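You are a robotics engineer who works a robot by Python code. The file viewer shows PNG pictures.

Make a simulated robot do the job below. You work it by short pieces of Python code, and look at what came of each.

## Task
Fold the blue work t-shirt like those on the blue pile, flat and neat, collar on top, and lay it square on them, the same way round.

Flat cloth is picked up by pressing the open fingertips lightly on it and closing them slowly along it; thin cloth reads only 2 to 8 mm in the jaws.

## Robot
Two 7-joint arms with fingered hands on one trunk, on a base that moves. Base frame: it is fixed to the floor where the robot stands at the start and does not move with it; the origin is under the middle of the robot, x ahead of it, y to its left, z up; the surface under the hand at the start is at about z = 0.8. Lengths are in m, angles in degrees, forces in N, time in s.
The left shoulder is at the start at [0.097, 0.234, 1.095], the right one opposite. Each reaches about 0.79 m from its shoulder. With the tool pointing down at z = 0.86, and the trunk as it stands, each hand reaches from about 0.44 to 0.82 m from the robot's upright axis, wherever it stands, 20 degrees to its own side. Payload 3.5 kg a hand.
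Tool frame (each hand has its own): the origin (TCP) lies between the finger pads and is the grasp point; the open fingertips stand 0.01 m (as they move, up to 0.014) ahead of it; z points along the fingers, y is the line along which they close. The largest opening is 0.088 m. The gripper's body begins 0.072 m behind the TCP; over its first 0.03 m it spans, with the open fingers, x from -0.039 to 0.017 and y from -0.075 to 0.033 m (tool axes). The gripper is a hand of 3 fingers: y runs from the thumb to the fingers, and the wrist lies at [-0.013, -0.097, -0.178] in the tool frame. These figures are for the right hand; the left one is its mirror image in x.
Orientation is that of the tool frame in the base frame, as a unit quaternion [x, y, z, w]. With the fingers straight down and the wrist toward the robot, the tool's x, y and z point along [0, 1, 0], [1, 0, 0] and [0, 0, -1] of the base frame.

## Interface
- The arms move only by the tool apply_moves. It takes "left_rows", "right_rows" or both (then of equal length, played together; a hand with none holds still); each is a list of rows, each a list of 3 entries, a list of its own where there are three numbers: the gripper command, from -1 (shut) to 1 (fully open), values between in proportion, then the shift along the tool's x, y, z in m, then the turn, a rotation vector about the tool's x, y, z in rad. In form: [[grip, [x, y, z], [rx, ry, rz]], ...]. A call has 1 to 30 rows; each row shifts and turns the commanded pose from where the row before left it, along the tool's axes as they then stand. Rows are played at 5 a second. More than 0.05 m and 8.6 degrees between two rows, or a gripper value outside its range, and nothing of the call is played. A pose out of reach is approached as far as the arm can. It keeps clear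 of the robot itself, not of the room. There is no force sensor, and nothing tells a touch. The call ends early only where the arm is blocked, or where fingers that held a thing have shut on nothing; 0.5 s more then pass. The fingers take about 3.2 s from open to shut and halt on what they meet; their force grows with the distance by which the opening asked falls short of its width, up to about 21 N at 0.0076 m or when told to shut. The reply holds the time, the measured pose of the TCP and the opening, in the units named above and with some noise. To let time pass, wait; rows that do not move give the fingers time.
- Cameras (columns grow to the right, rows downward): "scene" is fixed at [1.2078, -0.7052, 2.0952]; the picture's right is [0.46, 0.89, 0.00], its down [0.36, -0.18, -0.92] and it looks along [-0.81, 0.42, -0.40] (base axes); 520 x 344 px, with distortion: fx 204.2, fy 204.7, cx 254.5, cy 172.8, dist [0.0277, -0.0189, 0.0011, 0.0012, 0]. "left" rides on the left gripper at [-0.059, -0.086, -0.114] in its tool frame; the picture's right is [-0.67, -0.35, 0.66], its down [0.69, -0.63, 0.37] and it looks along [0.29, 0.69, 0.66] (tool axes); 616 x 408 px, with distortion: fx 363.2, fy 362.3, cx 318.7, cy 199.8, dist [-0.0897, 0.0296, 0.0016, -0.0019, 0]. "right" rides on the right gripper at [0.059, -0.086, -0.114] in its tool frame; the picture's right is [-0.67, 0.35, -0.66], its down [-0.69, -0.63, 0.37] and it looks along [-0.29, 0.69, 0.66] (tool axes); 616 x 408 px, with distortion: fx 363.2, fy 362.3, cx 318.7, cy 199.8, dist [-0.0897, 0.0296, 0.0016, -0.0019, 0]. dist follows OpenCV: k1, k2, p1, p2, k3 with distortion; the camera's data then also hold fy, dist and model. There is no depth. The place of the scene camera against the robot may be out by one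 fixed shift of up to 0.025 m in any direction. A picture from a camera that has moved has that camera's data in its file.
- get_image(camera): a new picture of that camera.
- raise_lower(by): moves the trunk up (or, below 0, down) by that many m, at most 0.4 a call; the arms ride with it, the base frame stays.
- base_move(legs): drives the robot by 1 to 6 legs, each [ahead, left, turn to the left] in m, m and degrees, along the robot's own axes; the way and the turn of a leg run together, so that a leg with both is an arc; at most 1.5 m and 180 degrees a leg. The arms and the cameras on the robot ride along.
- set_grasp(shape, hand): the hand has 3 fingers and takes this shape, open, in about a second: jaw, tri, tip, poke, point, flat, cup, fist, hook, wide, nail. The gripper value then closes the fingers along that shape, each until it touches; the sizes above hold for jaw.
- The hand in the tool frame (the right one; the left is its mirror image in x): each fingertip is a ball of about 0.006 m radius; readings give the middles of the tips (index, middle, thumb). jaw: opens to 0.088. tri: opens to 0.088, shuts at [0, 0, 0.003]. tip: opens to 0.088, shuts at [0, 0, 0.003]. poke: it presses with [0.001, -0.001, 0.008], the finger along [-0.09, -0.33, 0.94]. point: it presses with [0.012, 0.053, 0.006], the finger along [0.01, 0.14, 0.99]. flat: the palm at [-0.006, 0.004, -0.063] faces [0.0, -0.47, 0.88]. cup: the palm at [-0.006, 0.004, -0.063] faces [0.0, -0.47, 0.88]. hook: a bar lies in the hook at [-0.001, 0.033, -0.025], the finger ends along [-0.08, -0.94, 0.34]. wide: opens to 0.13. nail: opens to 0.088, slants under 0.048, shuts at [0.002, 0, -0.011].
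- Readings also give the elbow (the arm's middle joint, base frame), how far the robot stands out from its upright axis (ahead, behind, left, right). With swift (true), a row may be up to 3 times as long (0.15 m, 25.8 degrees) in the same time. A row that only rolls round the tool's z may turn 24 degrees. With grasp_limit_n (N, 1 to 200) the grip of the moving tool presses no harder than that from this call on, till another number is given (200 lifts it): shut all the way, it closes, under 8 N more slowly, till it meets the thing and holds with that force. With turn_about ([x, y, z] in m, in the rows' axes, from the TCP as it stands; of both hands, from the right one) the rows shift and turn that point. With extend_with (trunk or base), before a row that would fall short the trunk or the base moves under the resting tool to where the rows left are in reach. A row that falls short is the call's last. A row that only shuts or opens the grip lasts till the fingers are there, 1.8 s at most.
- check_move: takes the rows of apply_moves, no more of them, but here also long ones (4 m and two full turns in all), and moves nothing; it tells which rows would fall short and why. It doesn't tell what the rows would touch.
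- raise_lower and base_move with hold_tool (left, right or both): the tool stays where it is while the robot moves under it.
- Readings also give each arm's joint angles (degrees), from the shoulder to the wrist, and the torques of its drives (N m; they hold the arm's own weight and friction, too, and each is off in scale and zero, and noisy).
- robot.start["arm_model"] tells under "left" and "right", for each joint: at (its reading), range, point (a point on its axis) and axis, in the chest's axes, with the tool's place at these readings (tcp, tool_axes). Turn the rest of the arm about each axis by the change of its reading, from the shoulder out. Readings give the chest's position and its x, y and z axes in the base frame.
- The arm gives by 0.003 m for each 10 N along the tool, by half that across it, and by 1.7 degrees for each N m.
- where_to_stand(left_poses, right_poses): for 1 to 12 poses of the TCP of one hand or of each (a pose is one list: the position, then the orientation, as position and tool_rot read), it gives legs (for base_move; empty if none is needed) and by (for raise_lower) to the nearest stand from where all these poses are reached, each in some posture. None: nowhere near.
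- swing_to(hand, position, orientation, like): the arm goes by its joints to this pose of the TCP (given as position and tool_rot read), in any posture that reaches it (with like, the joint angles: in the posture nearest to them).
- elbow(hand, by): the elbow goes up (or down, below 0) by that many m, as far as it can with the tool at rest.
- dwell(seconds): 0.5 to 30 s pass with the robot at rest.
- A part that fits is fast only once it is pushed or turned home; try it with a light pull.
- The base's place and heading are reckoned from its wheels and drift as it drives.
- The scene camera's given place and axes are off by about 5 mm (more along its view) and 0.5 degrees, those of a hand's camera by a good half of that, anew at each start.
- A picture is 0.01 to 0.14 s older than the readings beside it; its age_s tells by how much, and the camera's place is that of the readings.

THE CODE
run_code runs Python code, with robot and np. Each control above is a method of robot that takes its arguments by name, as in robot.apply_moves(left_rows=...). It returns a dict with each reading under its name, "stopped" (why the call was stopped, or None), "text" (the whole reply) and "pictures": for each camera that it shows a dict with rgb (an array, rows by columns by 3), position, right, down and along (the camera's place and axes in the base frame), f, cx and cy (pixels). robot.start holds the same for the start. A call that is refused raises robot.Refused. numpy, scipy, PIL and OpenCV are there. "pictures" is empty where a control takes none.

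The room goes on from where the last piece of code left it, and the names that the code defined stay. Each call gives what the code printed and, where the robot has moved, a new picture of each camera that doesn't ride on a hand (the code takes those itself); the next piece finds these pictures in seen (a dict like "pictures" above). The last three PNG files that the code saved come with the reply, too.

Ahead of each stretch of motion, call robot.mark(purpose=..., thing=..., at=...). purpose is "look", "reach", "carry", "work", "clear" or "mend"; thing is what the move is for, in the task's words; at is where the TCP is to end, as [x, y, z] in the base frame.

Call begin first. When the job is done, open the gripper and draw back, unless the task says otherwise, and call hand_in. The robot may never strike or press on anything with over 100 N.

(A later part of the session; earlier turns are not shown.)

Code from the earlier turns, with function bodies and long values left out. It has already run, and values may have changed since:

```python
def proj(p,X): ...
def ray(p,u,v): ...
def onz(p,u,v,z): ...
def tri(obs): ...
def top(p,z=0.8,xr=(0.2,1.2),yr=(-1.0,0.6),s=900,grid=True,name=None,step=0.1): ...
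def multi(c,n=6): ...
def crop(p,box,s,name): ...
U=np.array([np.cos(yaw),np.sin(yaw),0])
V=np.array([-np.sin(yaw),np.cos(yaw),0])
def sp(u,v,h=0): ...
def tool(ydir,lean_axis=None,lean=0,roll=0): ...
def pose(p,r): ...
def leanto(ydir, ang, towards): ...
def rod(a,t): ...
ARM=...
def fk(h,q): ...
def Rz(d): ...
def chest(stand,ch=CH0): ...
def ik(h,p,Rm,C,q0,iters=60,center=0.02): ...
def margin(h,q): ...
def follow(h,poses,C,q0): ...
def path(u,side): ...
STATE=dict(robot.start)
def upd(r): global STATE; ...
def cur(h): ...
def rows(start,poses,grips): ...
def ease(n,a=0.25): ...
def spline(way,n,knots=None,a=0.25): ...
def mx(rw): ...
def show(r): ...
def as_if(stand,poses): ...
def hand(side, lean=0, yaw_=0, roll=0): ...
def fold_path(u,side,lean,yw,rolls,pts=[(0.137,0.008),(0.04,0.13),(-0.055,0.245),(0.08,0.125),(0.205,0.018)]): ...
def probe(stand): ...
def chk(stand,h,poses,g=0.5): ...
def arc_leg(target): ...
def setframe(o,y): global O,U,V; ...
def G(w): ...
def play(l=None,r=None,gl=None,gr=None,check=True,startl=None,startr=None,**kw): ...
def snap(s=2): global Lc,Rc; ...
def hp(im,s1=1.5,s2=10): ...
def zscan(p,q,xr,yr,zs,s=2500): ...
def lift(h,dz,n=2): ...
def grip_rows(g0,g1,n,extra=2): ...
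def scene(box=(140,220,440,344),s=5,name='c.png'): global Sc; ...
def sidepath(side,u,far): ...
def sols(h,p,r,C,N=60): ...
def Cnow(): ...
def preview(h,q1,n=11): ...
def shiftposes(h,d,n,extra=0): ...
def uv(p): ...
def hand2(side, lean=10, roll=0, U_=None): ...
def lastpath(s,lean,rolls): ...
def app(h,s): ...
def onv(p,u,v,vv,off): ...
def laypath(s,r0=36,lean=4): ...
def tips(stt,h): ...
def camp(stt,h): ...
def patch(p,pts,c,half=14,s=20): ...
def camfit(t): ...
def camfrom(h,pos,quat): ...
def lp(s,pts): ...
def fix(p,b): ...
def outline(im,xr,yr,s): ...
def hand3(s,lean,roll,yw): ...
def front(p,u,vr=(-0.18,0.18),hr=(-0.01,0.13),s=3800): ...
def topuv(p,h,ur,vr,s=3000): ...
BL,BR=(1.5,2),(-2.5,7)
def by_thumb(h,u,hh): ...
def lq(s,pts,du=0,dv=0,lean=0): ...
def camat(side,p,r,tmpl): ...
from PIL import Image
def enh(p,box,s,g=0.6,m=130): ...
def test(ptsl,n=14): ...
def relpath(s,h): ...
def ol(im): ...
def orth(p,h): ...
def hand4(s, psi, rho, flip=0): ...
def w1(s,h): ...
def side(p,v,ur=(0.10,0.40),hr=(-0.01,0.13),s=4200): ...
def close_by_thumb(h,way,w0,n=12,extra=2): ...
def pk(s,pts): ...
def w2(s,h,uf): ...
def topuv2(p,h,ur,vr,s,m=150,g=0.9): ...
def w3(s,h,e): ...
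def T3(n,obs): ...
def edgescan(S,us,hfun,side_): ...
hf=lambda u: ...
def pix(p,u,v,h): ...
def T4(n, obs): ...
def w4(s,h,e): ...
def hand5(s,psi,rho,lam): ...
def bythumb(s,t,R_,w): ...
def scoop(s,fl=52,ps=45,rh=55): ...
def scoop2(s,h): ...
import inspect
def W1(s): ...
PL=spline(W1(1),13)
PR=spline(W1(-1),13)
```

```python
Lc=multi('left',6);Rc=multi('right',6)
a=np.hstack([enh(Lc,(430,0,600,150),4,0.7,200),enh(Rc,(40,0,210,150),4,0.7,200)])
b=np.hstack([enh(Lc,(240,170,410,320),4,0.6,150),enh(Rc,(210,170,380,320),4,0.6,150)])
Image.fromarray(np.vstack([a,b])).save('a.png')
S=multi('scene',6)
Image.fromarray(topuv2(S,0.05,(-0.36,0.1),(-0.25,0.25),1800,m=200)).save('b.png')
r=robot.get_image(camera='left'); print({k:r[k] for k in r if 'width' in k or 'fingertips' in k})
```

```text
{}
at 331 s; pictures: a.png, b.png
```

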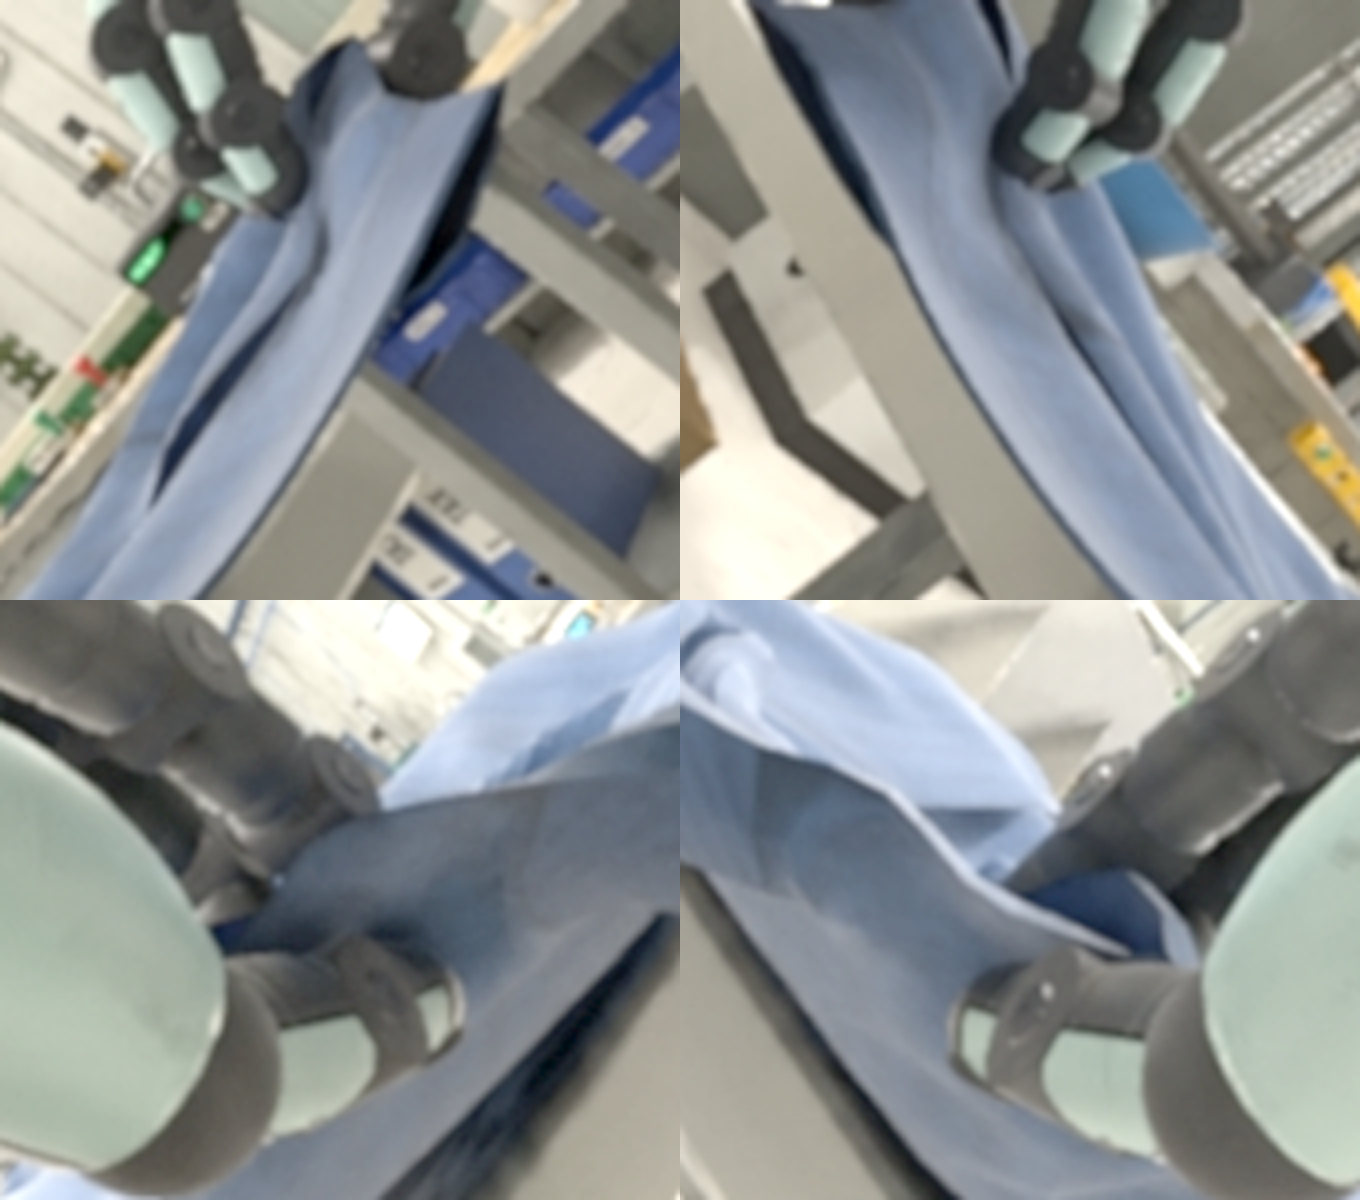

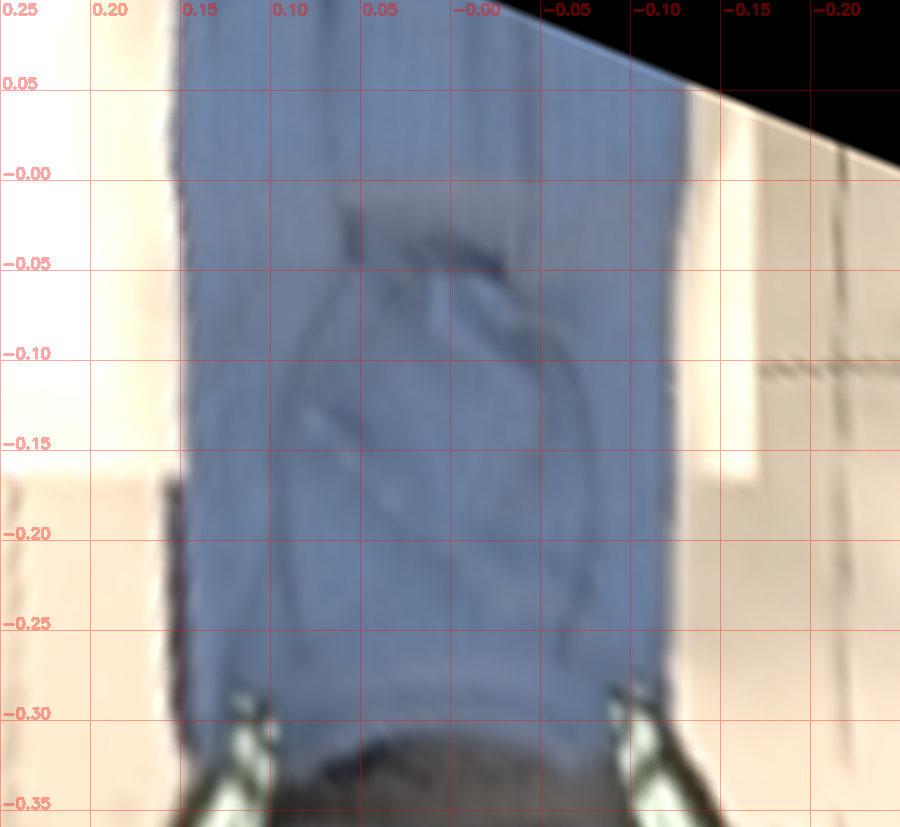

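```python
def ax(r): return [np.array([a@U,a@V,a[2]]).round(2).tolist() for a in r.as_matrix().T]
for args in [(45,55,50),(48,42,8),(45,55,-20),(45,55,-45),(45,55,-66),(60,30,-20),(60,30,-30),(70,25,-20),(85,3,0)]:
    r=hand4(1,*args); Vt=r.inv().apply(V)
    out=[]
    for h,s in(('left',1),('right',-1)):
        P=spline([cur(h),(sp(-0.15,s*0.108,0.16),hand4(s,55,35,0)),(sp(0.305-0.255,s*0.108,0.088),hand4(s,*args))],20)
        q,e,pts=follow(h,P,Cnow(),STATE[h+'_joint angles'])[-1]
        t=robot.check_move(**{h+'_rows':rows(cur(h),P,-1)})['text']
        out.append((q.round(0).tolist(),round(e,4),'short' if 'fall short' in t else 'ok'))
    print(args,ax(r),'V in tool',Vt.round(2)); print('   ',out)
```

```text
(45, 55, 50) [[0.45, 0.71, 0.54], [-0.37, -0.41, 0.84], [0.81, -0.58, 0.08]] V in tool [ 0.71 -0.41 -0.58]
    [([77.0, 5.0, 107.0, 22.0, 75.0, -109.0, -127.0], np.float64(0.0502), 'short'), ([67.0, 21.0, -30.0, 22.0, -22.0, 83.0, -14.0], np.float64(0.0494), 'short')]
(48, 42, 8) [[0.66, 0.74, 0.09], [0.45, -0.5, 0.74], [0.6, -0.45, -0.67]] V in tool [ 0.74 -0.5  -0.45]
    [([60.0, 18.0, -2.0, 53.0, 98.0, -42.0, -61.0], np.float64(0.0), 'ok'), ([62.0, 19.0, -6.0, 50.0, 102.0, -40.0, -63.0], np.float64(0.0), 'ok')]
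(45, 55, -20) [[0.66, 0.71, -0.24], [0.66, -0.41, 0.63], [0.35, -0.58, -0.74]] V in tool [ 0.71 -0.41 -0.58]
    [([67.0, 18.0, 4.0, 42.0, 95.0, -55.0, -40.0], np.float64(0.0), 'ok'), ([69.0, 19.0, -1.0, 38.0, 100.0, -53.0, -42.0], np.float64(0.0), 'ok')]
(45, 55, -45) [[0.5, 0.71, -0.5], [0.87, -0.41, 0.29], [0.0, -0.58, -0.82]] V in tool [ 0.71 -0.41 -0.58]
    [([82.0, 16.0, 23.0, 23.0, 71.0, -73.0, -15.0], np.float64(0.0076), 'short'), ([91.0, 19.0, 25.0, 2.0, 72.0, -65.0, -28.0], np.float64(0.0141), 'short')]
(45, 55, -66) [[0.29, 0.71, -0.65], [0.91, -0.41, -0.04], [-0.29, -0.58, -0.76]] V in tool [ 0.71 -0.41 -0.58]
    [([91.0, 20.0, 46.0, 7.0, 44.0, -81.0, 1.0], np.float64(0.0486), 'short'), ([93.0, 20.0, 43.0, 2.0, 45.0, -78.0, -1.0], np.float64(0.0514), 'short')]
(60, 30, -20) [[0.47, 0.87, -0.17], [0.88, -0.43, 0.21], [0.11, -0.25, -0.96]] V in tool [ 0.87 -0.43 -0.25]
    [([79.0, 21.0, -12.0, 38.0, 70.0, -66.0, 2.0], np.float64(0.0), 'ok'), ([81.0, 21.0, -17.0, 34.0, 74.0, -63.0, -0.0], np.float64(0.0), 'ok')]
(60, 30, -30) [[0.43, 0.87, -0.25], [0.9, -0.43, 0.06], [-0.06, -0.25, -0.97]] V in tool [ 0.87 -0.43 -0.25]
    [([87.0, 18.0, -6.0, 24.0, 69.0, -73.0, 2.0], np.float64(0.0081), 'short'), ([96.0, 16.0, -8.0, 4.0, 73.0, -65.0, -10.0], np.float64(0.0158), 'short')]
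(70, 25, -20) [[0.32, 0.94, -0.12], [0.94, -0.31, 0.11], [0.06, -0.14, -0.99]] V in tool [ 0.94 -0.31 -0.14]
    [([81.0, 20.0, -16.0, 38.0, 60.0, -69.0, 18.0], np.float64(0.0), 'ok'), ([84.0, 19.0, -22.0, 34.0, 64.0, -66.0, 17.0], np.float64(0.0), 'ok')]
(85, 3, 0) [[0.09, 1.0, 0.0], [0.99, -0.09, 0.05], [0.05, -0.0, -1.0]] V in tool [ 1.   -0.09 -0.  ]
    [([84.0, 17.0, -21.0, 38.0, 46.0, -75.0, 40.0], np.float64(0.0), 'ok'), ([87.0, 16.0, -27.0, 34.0, 50.0, -72.0, 39.0], np.float64(0.0), 'ok')]
at 331 s; pictures: scene
```

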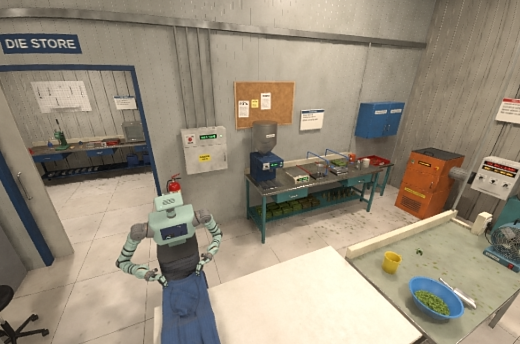

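```python
for args in [(10,0),(20,0),(20,5),(25,5),(30,8),(30,15)]:
    r=hand2(1,*args); Vt=r.inv().apply(V)
    out=[]
    for h,s in(('left',1),('right',-1)):
        P=spline([cur(h),(sp(-0.15,s*0.108,0.16),hand2(s,25,30)),(sp(0.305-0.255,s*0.108,0.088),hand2(s,*args))],20)
        q,e,pts=follow(h,P,Cnow(),STATE[h+'_joint angles'])[-1]
        t=robot.check_move(**{h+'_rows':rows(cur(h),P,-1)})['text']
        out.append((q.round(0).tolist(),round(e,4),'short' if 'fall short' in t else 'ok'))
    print(args,ax(r),'V in tool',Vt.round(2)); print('   ',out)
def W2(s):
    h='left' if s>0 else 'right'; vt=0.110 if s>0 else -0.106
    return [cur(h),(sp(-0.275,vt,0.095),hand4(s,52,40,14)),(sp(-0.19,vt,0.145),hand2(s,28,40)),(sp(-0.02,s*0.108,0.175),hand2(s,24,20))]
PL=spline(W2(1),14);PR=spline(W2(-1),14)
for h,P in(('left',PL),('right',PR)):
    for (p,r),(q,e,pts) in list(zip(P,follow(h,P,Cnow(),STATE[h+'_joint angles'])))[1::2]:
        print(h,uv(p),q.round(0),round(e,4),uv(pts[3]))
print(robot.check_move(left_rows=rows(cur('left'),PL,-1),right_rows=rows(cur('right'),PR,-1))['text'])
```

```text
(10, 0) [[0.0, 0.98, -0.17], [1.0, -0.0, 0.0], [-0.0, -0.17, -0.98]] V in tool [ 0.98 -0.   -0.17]
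    [([84.0, 16.0, -14.0, 34.0, 49.0, -75.0, 42.0], np.float64(0.0), 'ok'), ([87.0, 15.0, -17.0, 30.0, 51.0, -72.0, 40.0], np.float64(0.0), 'ok')]
(20, 0) [[0.0, 0.94, -0.34], [1.0, -0.0, 0.0], [-0.0, -0.34, -0.94]] V in tool [ 0.94 -0.   -0.34]
    [([81.0, 18.0, -9.0, 37.0, 55.0, -73.0, 40.0], np.float64(0.0), 'ok'), ([84.0, 17.0, -12.0, 32.0, 56.0, -70.0, 38.0], np.float64(0.0), 'ok')]
(20, 5) [[0.03, 0.94, -0.34], [1.0, 0.0, 0.09], [0.08, -0.34, -0.94]] V in tool [ 0.94  0.   -0.34]
    [([76.0, 18.0, -10.0, 46.0, 52.0, -71.0, 41.0], np.float64(0.0), 'ok'), ([78.0, 18.0, -12.0, 43.0, 53.0, -69.0, 40.0], np.float64(0.0), 'ok')]
(25, 5) [[0.04, 0.91, -0.42], [1.0, 0.0, 0.09], [0.08, -0.42, -0.9]] V in tool [ 0.91  0.   -0.42]
    [([75.0, 19.0, -8.0, 46.0, 55.0, -69.0, 39.0], np.float64(0.0), 'ok'), ([77.0, 18.0, -10.0, 43.0, 57.0, -67.0, 38.0], np.float64(0.0), 'ok')]
(30, 8) [[0.07, 0.87, -0.5], [0.99, -0.0, 0.14], [0.12, -0.5, -0.86]] V in tool [ 0.87 -0.   -0.5 ]
    [([72.0, 19.0, -6.0, 49.0, 58.0, -65.0, 36.0], np.float64(0.0), 'ok'), ([73.0, 19.0, -8.0, 46.0, 59.0, -63.0, 35.0], np.float64(0.0), 'ok')]
(30, 15) [[0.13, 0.87, -0.48], [0.97, 0.0, 0.26], [0.22, -0.5, -0.84]] V in tool [ 0.87  0.   -0.5 ]
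    [([67.0, 19.0, -7.0, 56.0, 55.0, -58.0, 34.0], np.float64(0.0), 'ok'), ([69.0, 19.0, -10.0, 53.0, 56.0, -56.0, 33.0], np.float64(0.0), 'ok')]
left [-0.2844  0.1101  0.0792] [ -1.  18.  -8. 138.  57. -44. -19.] 0.0001 [-0.6761  0.3302 -0.0044]
left [-0.2565  0.1099  0.1124] [  6.  11.  -5. 139.  49. -54.  -3.] 0.0001 [-0.6403  0.2926 -0.016 ]
left [-0.2289  0.11    0.1301] [ 13.   6.  -4. 138.  42. -64.  16.] 0.0001 [-0.6029  0.2643 -0.0179]
left [-0.1933  0.11    0.1439] [ 22.   4.  -2. 134.  37. -72.  34.] 0.0 [-0.5582  0.2495 -0.0108]
left [-0.1355  0.1095  0.1584] [ 37.   9.  -0. 122.  41. -84.  47.] 0.0 [-0.4781  0.2621  0.0219]
left [-0.0599  0.1085  0.1701] [ 52.  14.  -0. 102.  46. -88.  52.] 0.0 [-0.4074  0.2674  0.0768]
left [-0.02   0.108  0.175] [ 60.  17.  -1.  89.  48. -86.  52.] 0.0 [-0.3775  0.2692  0.1125]
right [-0.2842 -0.1055  0.0796] [  3.  29. -15. 138.  44. -35.  -4.] 0.0001 [-0.658  -0.3793  0.0135]
right [-0.2564 -0.1064  0.1125] [  9.  20. -11. 139.  41. -48.   8.] 0.0001 [-0.6298 -0.3351 -0.0053]
right [-0.2288 -0.1062  0.1301] [ 15.  12.  -8. 137.  38. -60.  23.] 0.0001 [-0.597  -0.2935 -0.013 ]
right [-0.1932 -0.106   0.1439] [ 23.   7.  -6. 133.  35. -70.  38.] 0.0 [-0.5552 -0.2661 -0.008 ]
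right [-0.1354 -0.1065  0.1584] [ 38.  11.  -3. 121.  41. -83.  50.] 0.0 [-0.4775 -0.2726  0.0259]
right [-0.0599 -0.1075  0.1702] [ 53.  15.  -3. 101.  46. -86.  53.] 0.0 [-0.4085 -0.2753  0.0816]
right [-0.02  -0.108  0.175] [ 61.  18.  -4.  88.  49. -84.  52.] 0.0 [-0.3793 -0.2754  0.1176]
every row is in reach
left fingertips at the last pose, as now bent (base frame): [[0.374, -0.614, 0.977], [0.379, -0.599, 0.973], [0.363, -0.608, 0.973]]
right fingertips at the last pose, as now bent (base frame): [[0.357, -0.819, 0.975], [0.357, -0.831, 0.971], [0.344, -0.821, 0.97]]
at 331 s; pictures: scene
```

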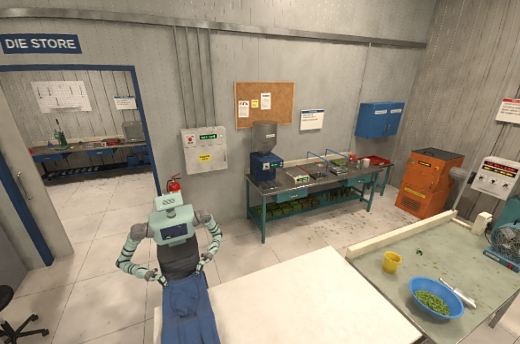

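```python
def W2(s):
    h='left' if s>0 else 'right'; vt=0.110 if s>0 else -0.106
    return [cur(h),(sp(-0.278,vt,0.085),hand4(s,52,40,10)),(sp(-0.225,vt,0.118),hand2(s,28,36)),(sp(-0.14,s*0.108,0.138),hand2(s,25,16))]
PL=spline(W2(1),11);PR=spline(W2(-1),11)
for h,P in(('left',PL),('right',PR)):
    for (p,r),(q,e,pts) in list(zip(P,follow(h,P,Cnow(),STATE[h+'_joint angles'])))[::2]:
        print(h,uv(p),q.round(0),round(e,4),uv(pts[3]))
robot.mark(purpose='mend',thing='blue work t-shirt',at=[float(a) for a in sp(0.115,0,0.138)])
res=play(PL,PR,-1,-1)
ok=res['stopped'] is None and res['left_gripper_width']>0.002 and res['right_gripper_width']>0.002
if ok:
    res=upd(robot.base_move(legs=[[0.255,0.003,0]])); show(res)
    for h in('left','right'): print(uv(cur(h)[0]))
snap(); scene((130,250,290,344),8)
```

```text
left [-0.2916  0.1103  0.0594] [ -2.  19.  -9. 137.  60. -43. -21.] 0.0001 [-0.6852  0.3376 -0.0007]
left [-0.2669  0.1099  0.095 ] [  4.  12.  -6. 140.  50. -56.  -3.] 0.0001 [-0.6513  0.2983 -0.0147]
left [-0.2495  0.11    0.1073] [  9.   6.  -5. 140.  42. -65.  16.] 0.0001 [-0.6282  0.2672 -0.0193]
left [-0.2269  0.11    0.1172] [ 15.   3.  -5. 138.  36. -74.  36.] 0.0001 [-0.5957  0.2497 -0.0179]
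left [-0.1761  0.109   0.1308] [ 33.   8.  -1. 128.  46. -98.  56.] 0.0 [-0.4965  0.2596  0.0121]
left [-0.14   0.108  0.138] [  43.   13.   -2.  118.   53. -105.   65.] 0.0 [-0.4465  0.2741  0.0438]
right [-0.2914 -0.1049  0.0598] [  2.  31. -16. 136.  45. -33.  -5.] 0.0 [-0.6644 -0.3883  0.0188]
right [-0.2668 -0.1062  0.0951] [  7.  21. -12. 139.  42. -49.   8.] 0.0001 [-0.6395 -0.3422 -0.0031]
right [-0.2494 -0.1061  0.1074] [ 11.  12.  -9. 139.  38. -61.  24.] 0.0001 [-0.6212 -0.2977 -0.0147]
right [-0.2269 -0.106   0.1172] [ 16.   7.  -8. 137.  34. -72.  40.] 0.0001 [-0.5918 -0.2669 -0.0158]
right [-0.176  -0.107   0.1308] [ 34.  10.  -4. 127.  46. -96.  58.] 0.0 [-0.4959 -0.2702  0.0155]
right [-0.14  -0.108  0.138] [  44.   14.   -4.  116.   54. -103.   65.] 0.0 [-0.4475 -0.2824  0.0478]
{'left_rows': (np.float64(0.0309), np.float64(7.0)), 'right_rows': (np.float64(0.0309), np.float64(7.0))}
stopped None t 333.7 base [-0.3298, -0.6622, -5.3] chest [-0.295, -0.6618, 1.0894]
left [0.2486, -0.5972, 0.9374] [0.729, 0.636, -0.065, 0.243] w 0.0074 q [43.0, 12.6, -1.7, 119.0, 53.4, -106.5, 65.6] tq [10.26, 1.21, 1.74, 5.04, -0.05, 0.31, -0.01] elb [-0.043, -0.41, 0.843]
right [0.2314, -0.8131, 0.9374] [0.69, 0.678, 0.249, -0.046] w 0.0036 q [43.8, 13.9, -3.6, 117.7, 53.8, -104.6, 66.0] tq [10.97, 1.23, 1.35, 3.75, 0.02, 0.28, 0.1] elb [-0.089, -0.96, 0.847]
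["left joints allow a turn about the tool's z of: [290.0, -50.0]", "right joints allow a turn about the tool's z of: [50.0, -290.0]"]
stopped stopped in leg 1: the robot was blocked (the scanner: something stands in an arm's way); the commanded pose is now the measured one t 340.0 base [-0.1225, -0.6752, -5.4] chest [-0.0857, -0.6797, 1.0894]
left [0.4572, -0.6169, 0.938] [0.73, 0.635, -0.066, 0.245] w 0.0074 q [42.9, 12.5, -1.7, 119.2, 53.5, -106.6, 65.8] tq [9.96, 1.45, 1.9, 4.84, -0.01, 0.36, -0.06] elb [0.166, -0.428, 0.842]
right [0.4402, -0.8325, 0.9373] [0.692, 0.677, 0.249, -0.045] w 0.0036 q [43.8, 13.9, -3.6, 117.8, 53.8, -104.6, 66.0] tq [11.09, 1.63, 1.43, 4.19, 0.0, 0.22, 0.09] elb [0.12, -0.979, 0.847]
["stopped in leg 1: the robot was blocked (the scanner: something stands in an arm's way); the commanded pose is now the measured one"]
[0.0699 0.106  0.138 ]
[ 0.0703 -0.1102  0.1373]
at 341 s; pictures: scene, a.png, b.png, c.png
```

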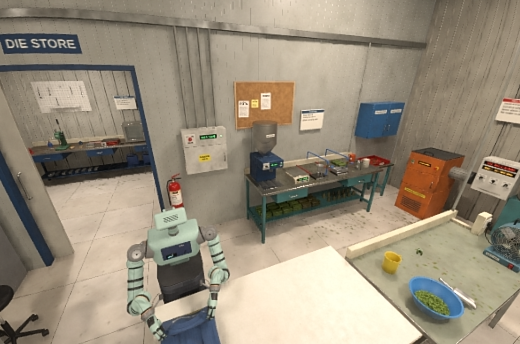

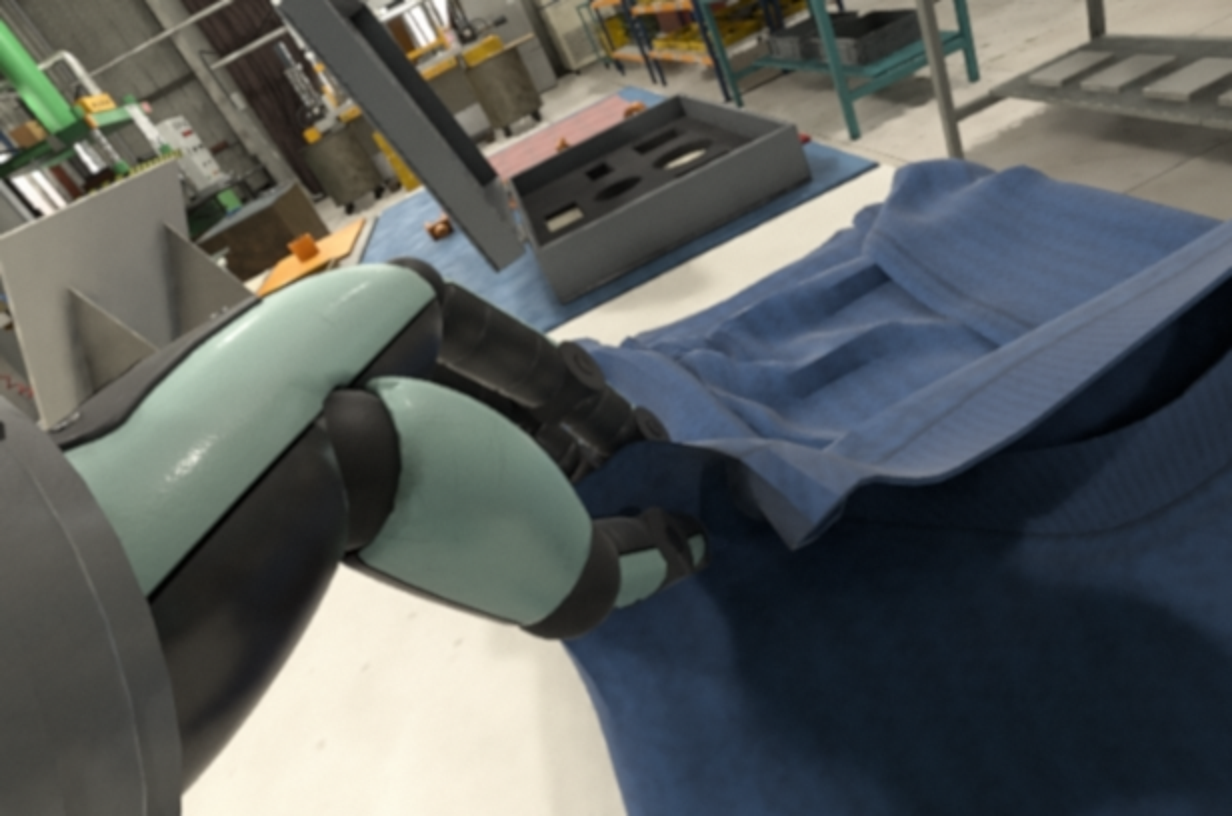

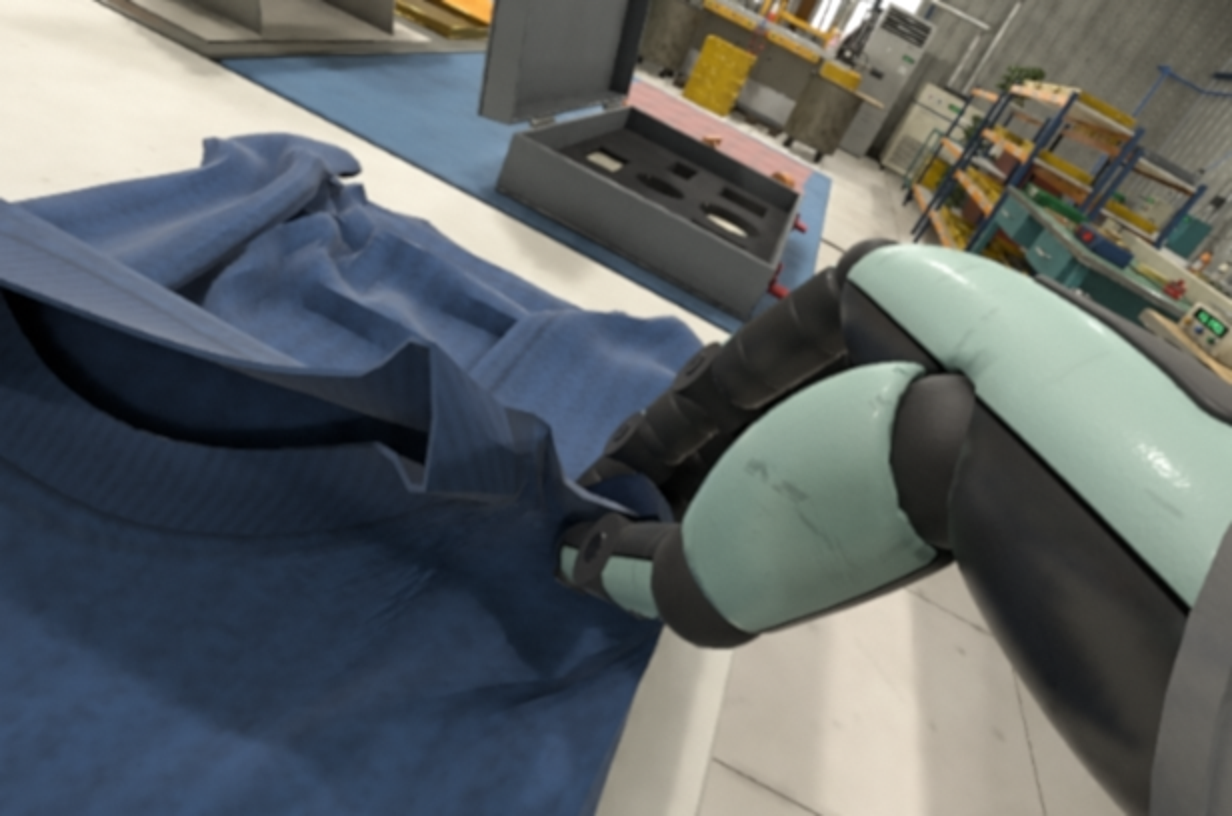

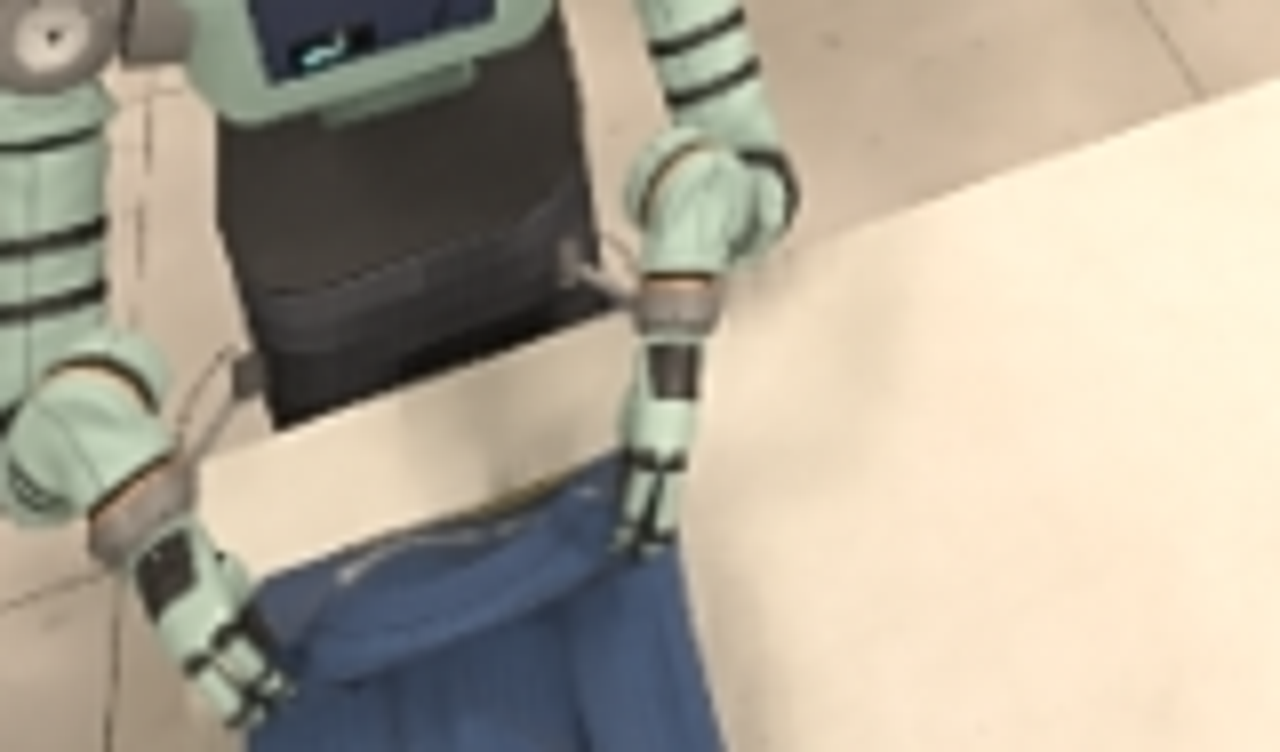

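```python
Lc=multi('left',6);Rc=multi('right',6)
print(uv(Lc['position']),uv(Rc['position']))
a=topuv2(fix(Lc,BL),0.07,(0.08,0.42),(-0.2,0.2),1900,m=170); b=topuv2(fix(Rc,BR),0.07,(0.08,0.42),(-0.2,0.2),1900,m=170)
Image.fromarray(np.hstack([a,b])).save('a.png')
Image.fromarray(enh(Lc,(270,60,616,250),4,0.8,170)).save('b.png')
Image.fromarray(enh(Rc,(0,50,370,240),4,0.8,170)).save('c.png')
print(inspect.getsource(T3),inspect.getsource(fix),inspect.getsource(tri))
```

```text
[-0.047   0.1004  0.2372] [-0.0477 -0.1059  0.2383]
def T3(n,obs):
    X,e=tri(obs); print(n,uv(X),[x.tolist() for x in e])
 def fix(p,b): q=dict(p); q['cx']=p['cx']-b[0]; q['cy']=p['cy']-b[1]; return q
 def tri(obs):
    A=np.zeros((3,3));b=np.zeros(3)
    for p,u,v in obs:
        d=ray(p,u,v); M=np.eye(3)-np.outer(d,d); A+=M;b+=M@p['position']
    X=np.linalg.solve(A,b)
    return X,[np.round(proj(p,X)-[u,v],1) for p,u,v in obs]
at 341 s; pictures: a.png, b.png, c.png
```

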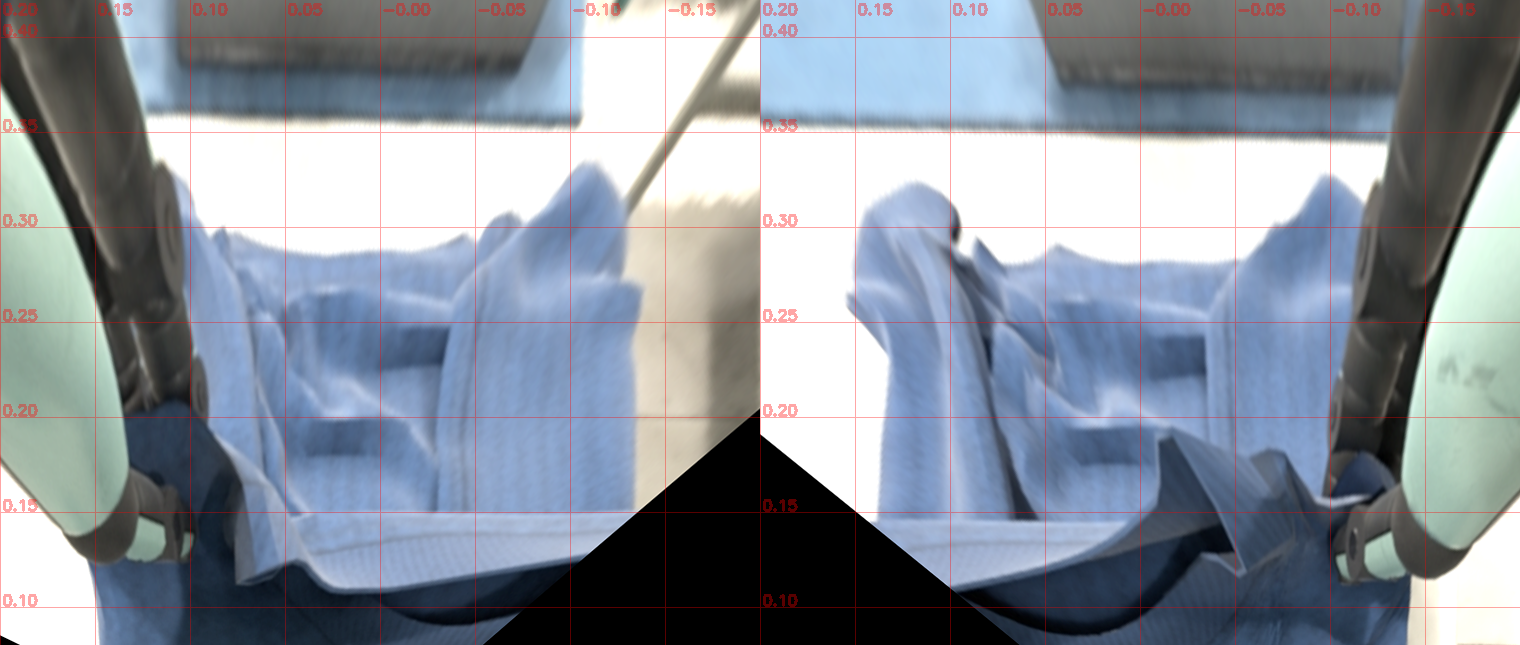

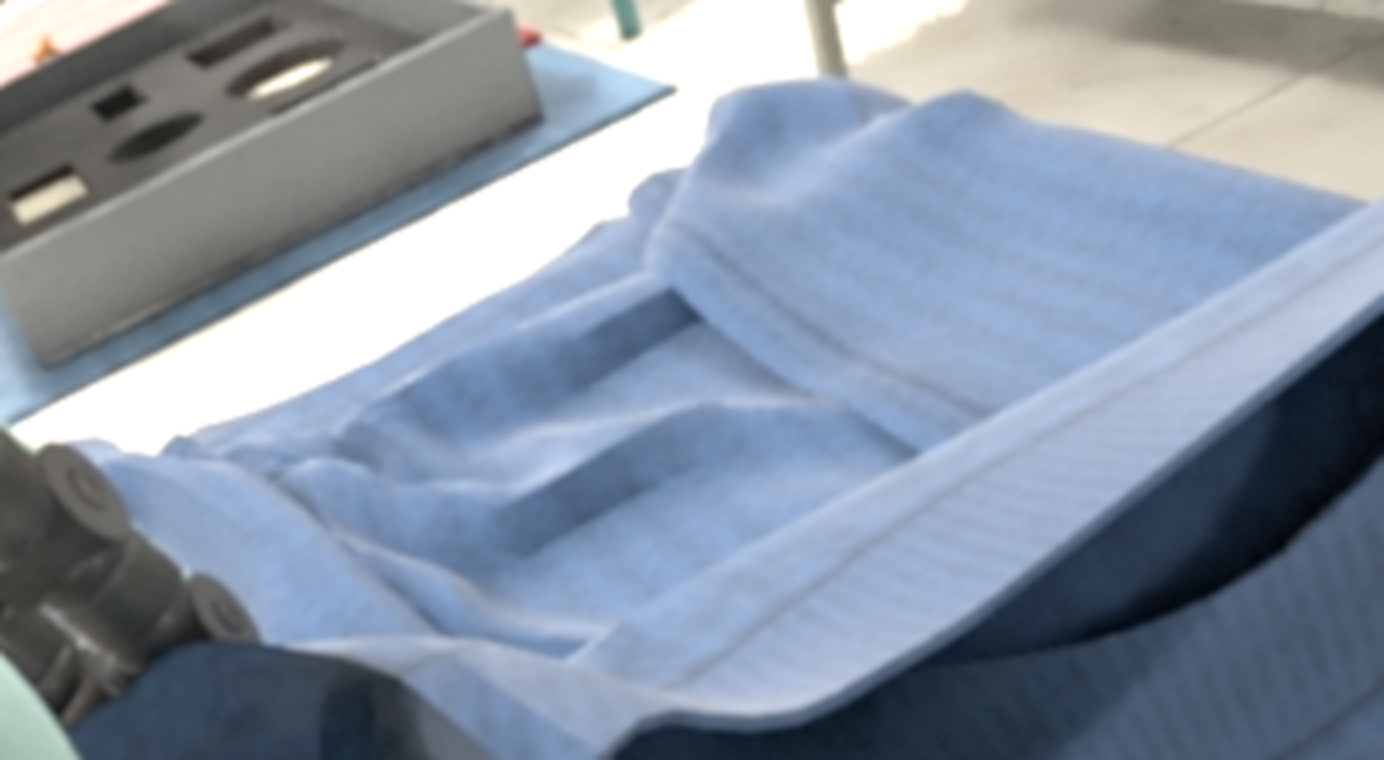

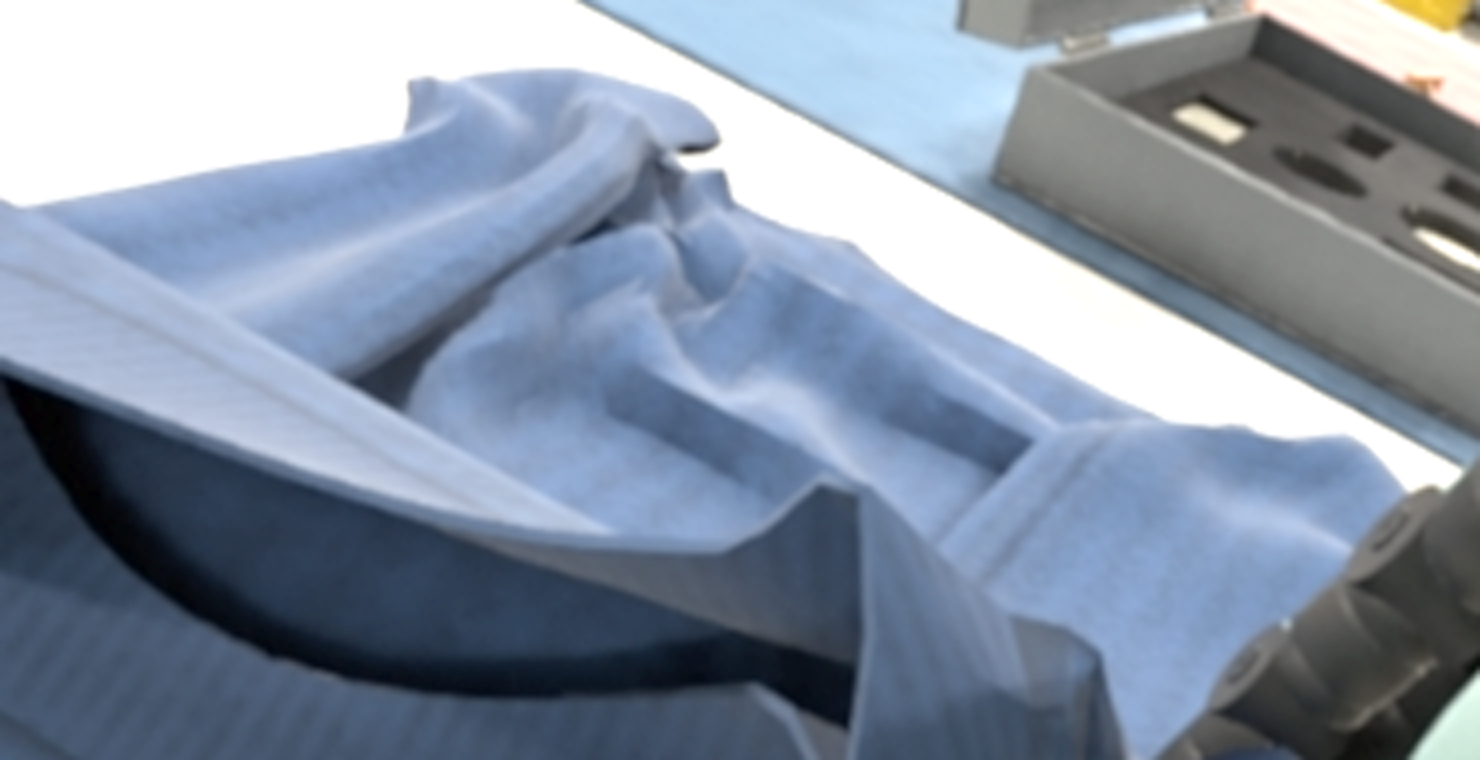

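```python
for (u_,ro) in [(0.17,-15),(0.17,-25),(0.19,-15),(0.19,-22)]:
    PL=spline([cur('left'),(sp(u_,0.110,0.135),hand2(1,22,ro))],12);PR=spline([cur('right'),(sp(u_,-0.112,0.135),hand2(-1,22,ro))],12)
    for h,P in(('left',PL),('right',PR)):
        q,e,pts=follow(h,P,Cnow(),STATE[h+'_joint angles'])[-1]; print(u_,ro,h,q.round(0),round(e,4),uv(pts[3]))
    print(robot.check_move(left_rows=rows(cur('left'),PL,-1),right_rows=rows(cur('right'),PR,-1))['text'].split('\n')[0])
S=multi('scene',6)
Image.fromarray(topuv2(S,0.03,(-0.25,0.12),(-0.25,0.25),1800,m=200)).save('b.png')
```

```text
0.17 -15 left [  76.   29.  -19.   65.   84. -107.   73.] 0.0 [-0.1238  0.2942  0.2009]
0.17 -15 right [  77.   27.  -20.   62.   84. -106.   72.] 0.0 [-0.1276 -0.2927  0.2058]
every row is in reach
0.17 -25 left [  83.   27.  -22.   49.   92. -112.   73.] 0.0 [-0.111   0.2734  0.2357]
0.17 -25 right [  85.   25.  -22.   46.   91. -111.   70.] 0.0 [-0.115  -0.2691  0.2422]
every row is in reach
0.19 -15 left [  79.   26.  -17.   56.   80. -104.   67.] 0.0 [-0.1166  0.2761  0.2141]
0.19 -15 right [  81.   25.  -18.   53.   80. -103.   65.] 0.0 [-0.1204 -0.2742  0.2206]
every row is in reach
0.19 -22 left [  85.   25.  -18.   43.   85. -107.   65.] 0.0 [-0.1079  0.2583  0.2433]
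0.19 -22 right [  88.   23.  -19.   39.   84. -105.   63.] 0.0 [-0.1119 -0.2536  0.2524]
every row is in reach
at 341 s; pictures: scene, b.png
```

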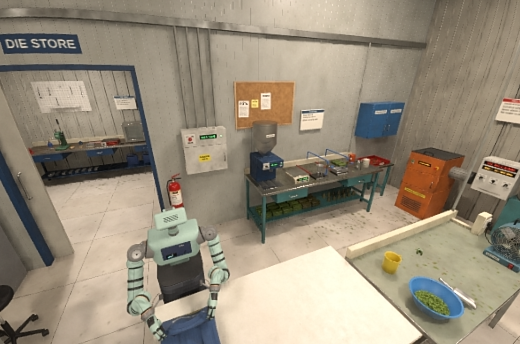

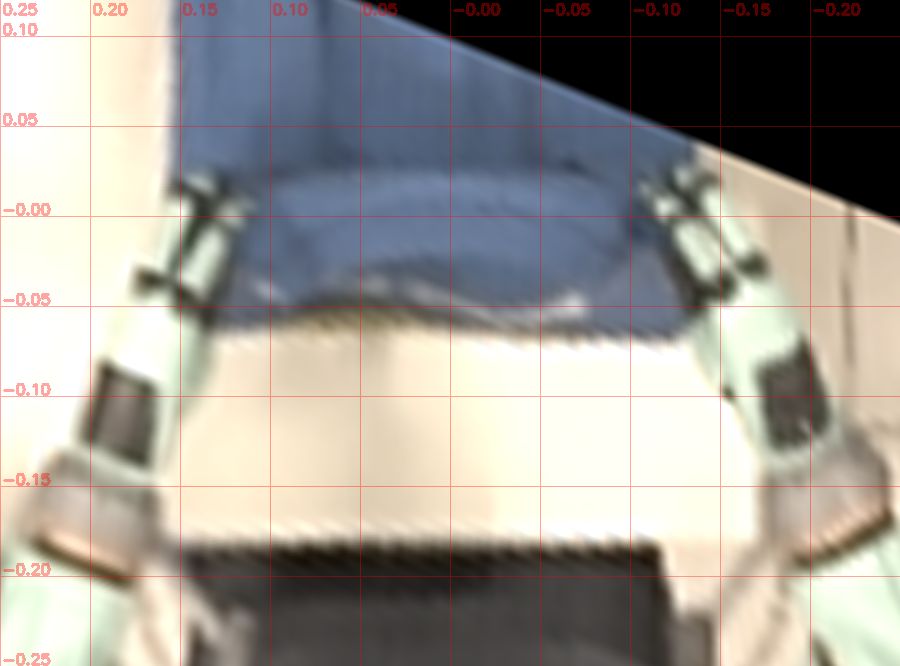

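```python
PL=spline([cur('left'),(sp(0.175,0.110,0.135),hand2(1,22,-25))],11);PR=spline([cur('right'),(sp(0.175,-0.112,0.135),hand2(-1,22,-25))],11)
robot.mark(purpose='mend',thing='blue work t-shirt',at=[float(a) for a in sp(0.175,0,0.135)])
res=play(PL,PR,-1,-1)
snap(); scene((130,250,290,344),8)
```

```text
{'left_rows': (np.float64(0.0116), np.float64(4.5)), 'right_rows': (np.float64(0.0116), np.float64(4.5))}
stopped None t 343.9 base [-0.1225, -0.6752, -5.4] chest [-0.084, -0.6798, 1.0893]
left [0.5623, -0.6222, 0.9349] [0.677, 0.68, -0.28, -0.028] w 0.0059 q [81.8, 16.1, 3.9, 49.7, 72.8, -124.7, 70.9] tq [15.76, 3.88, 1.34, 6.01, 0.04, 0.21, -0.14] elb [0.285, -0.477, 1.015]
right [0.5445, -0.843, 0.9351] [0.733, 0.619, -0.006, -0.283] w 0.0036 q [83.8, 16.2, 0.9, 46.1, 73.4, -121.3, 69.0] tq [16.98, 3.82, 0.97, 4.84, 0.23, 0.0, 0.02] elb [0.244, -0.943, 1.026]
["left joints allow a turn about the tool's z of: [50.0, -40.0]", "right joints allow a turn about the tool's z of: [30.0, -40.0]"]
at 350 s; pictures: scene, a.png, b.png, c.png
```

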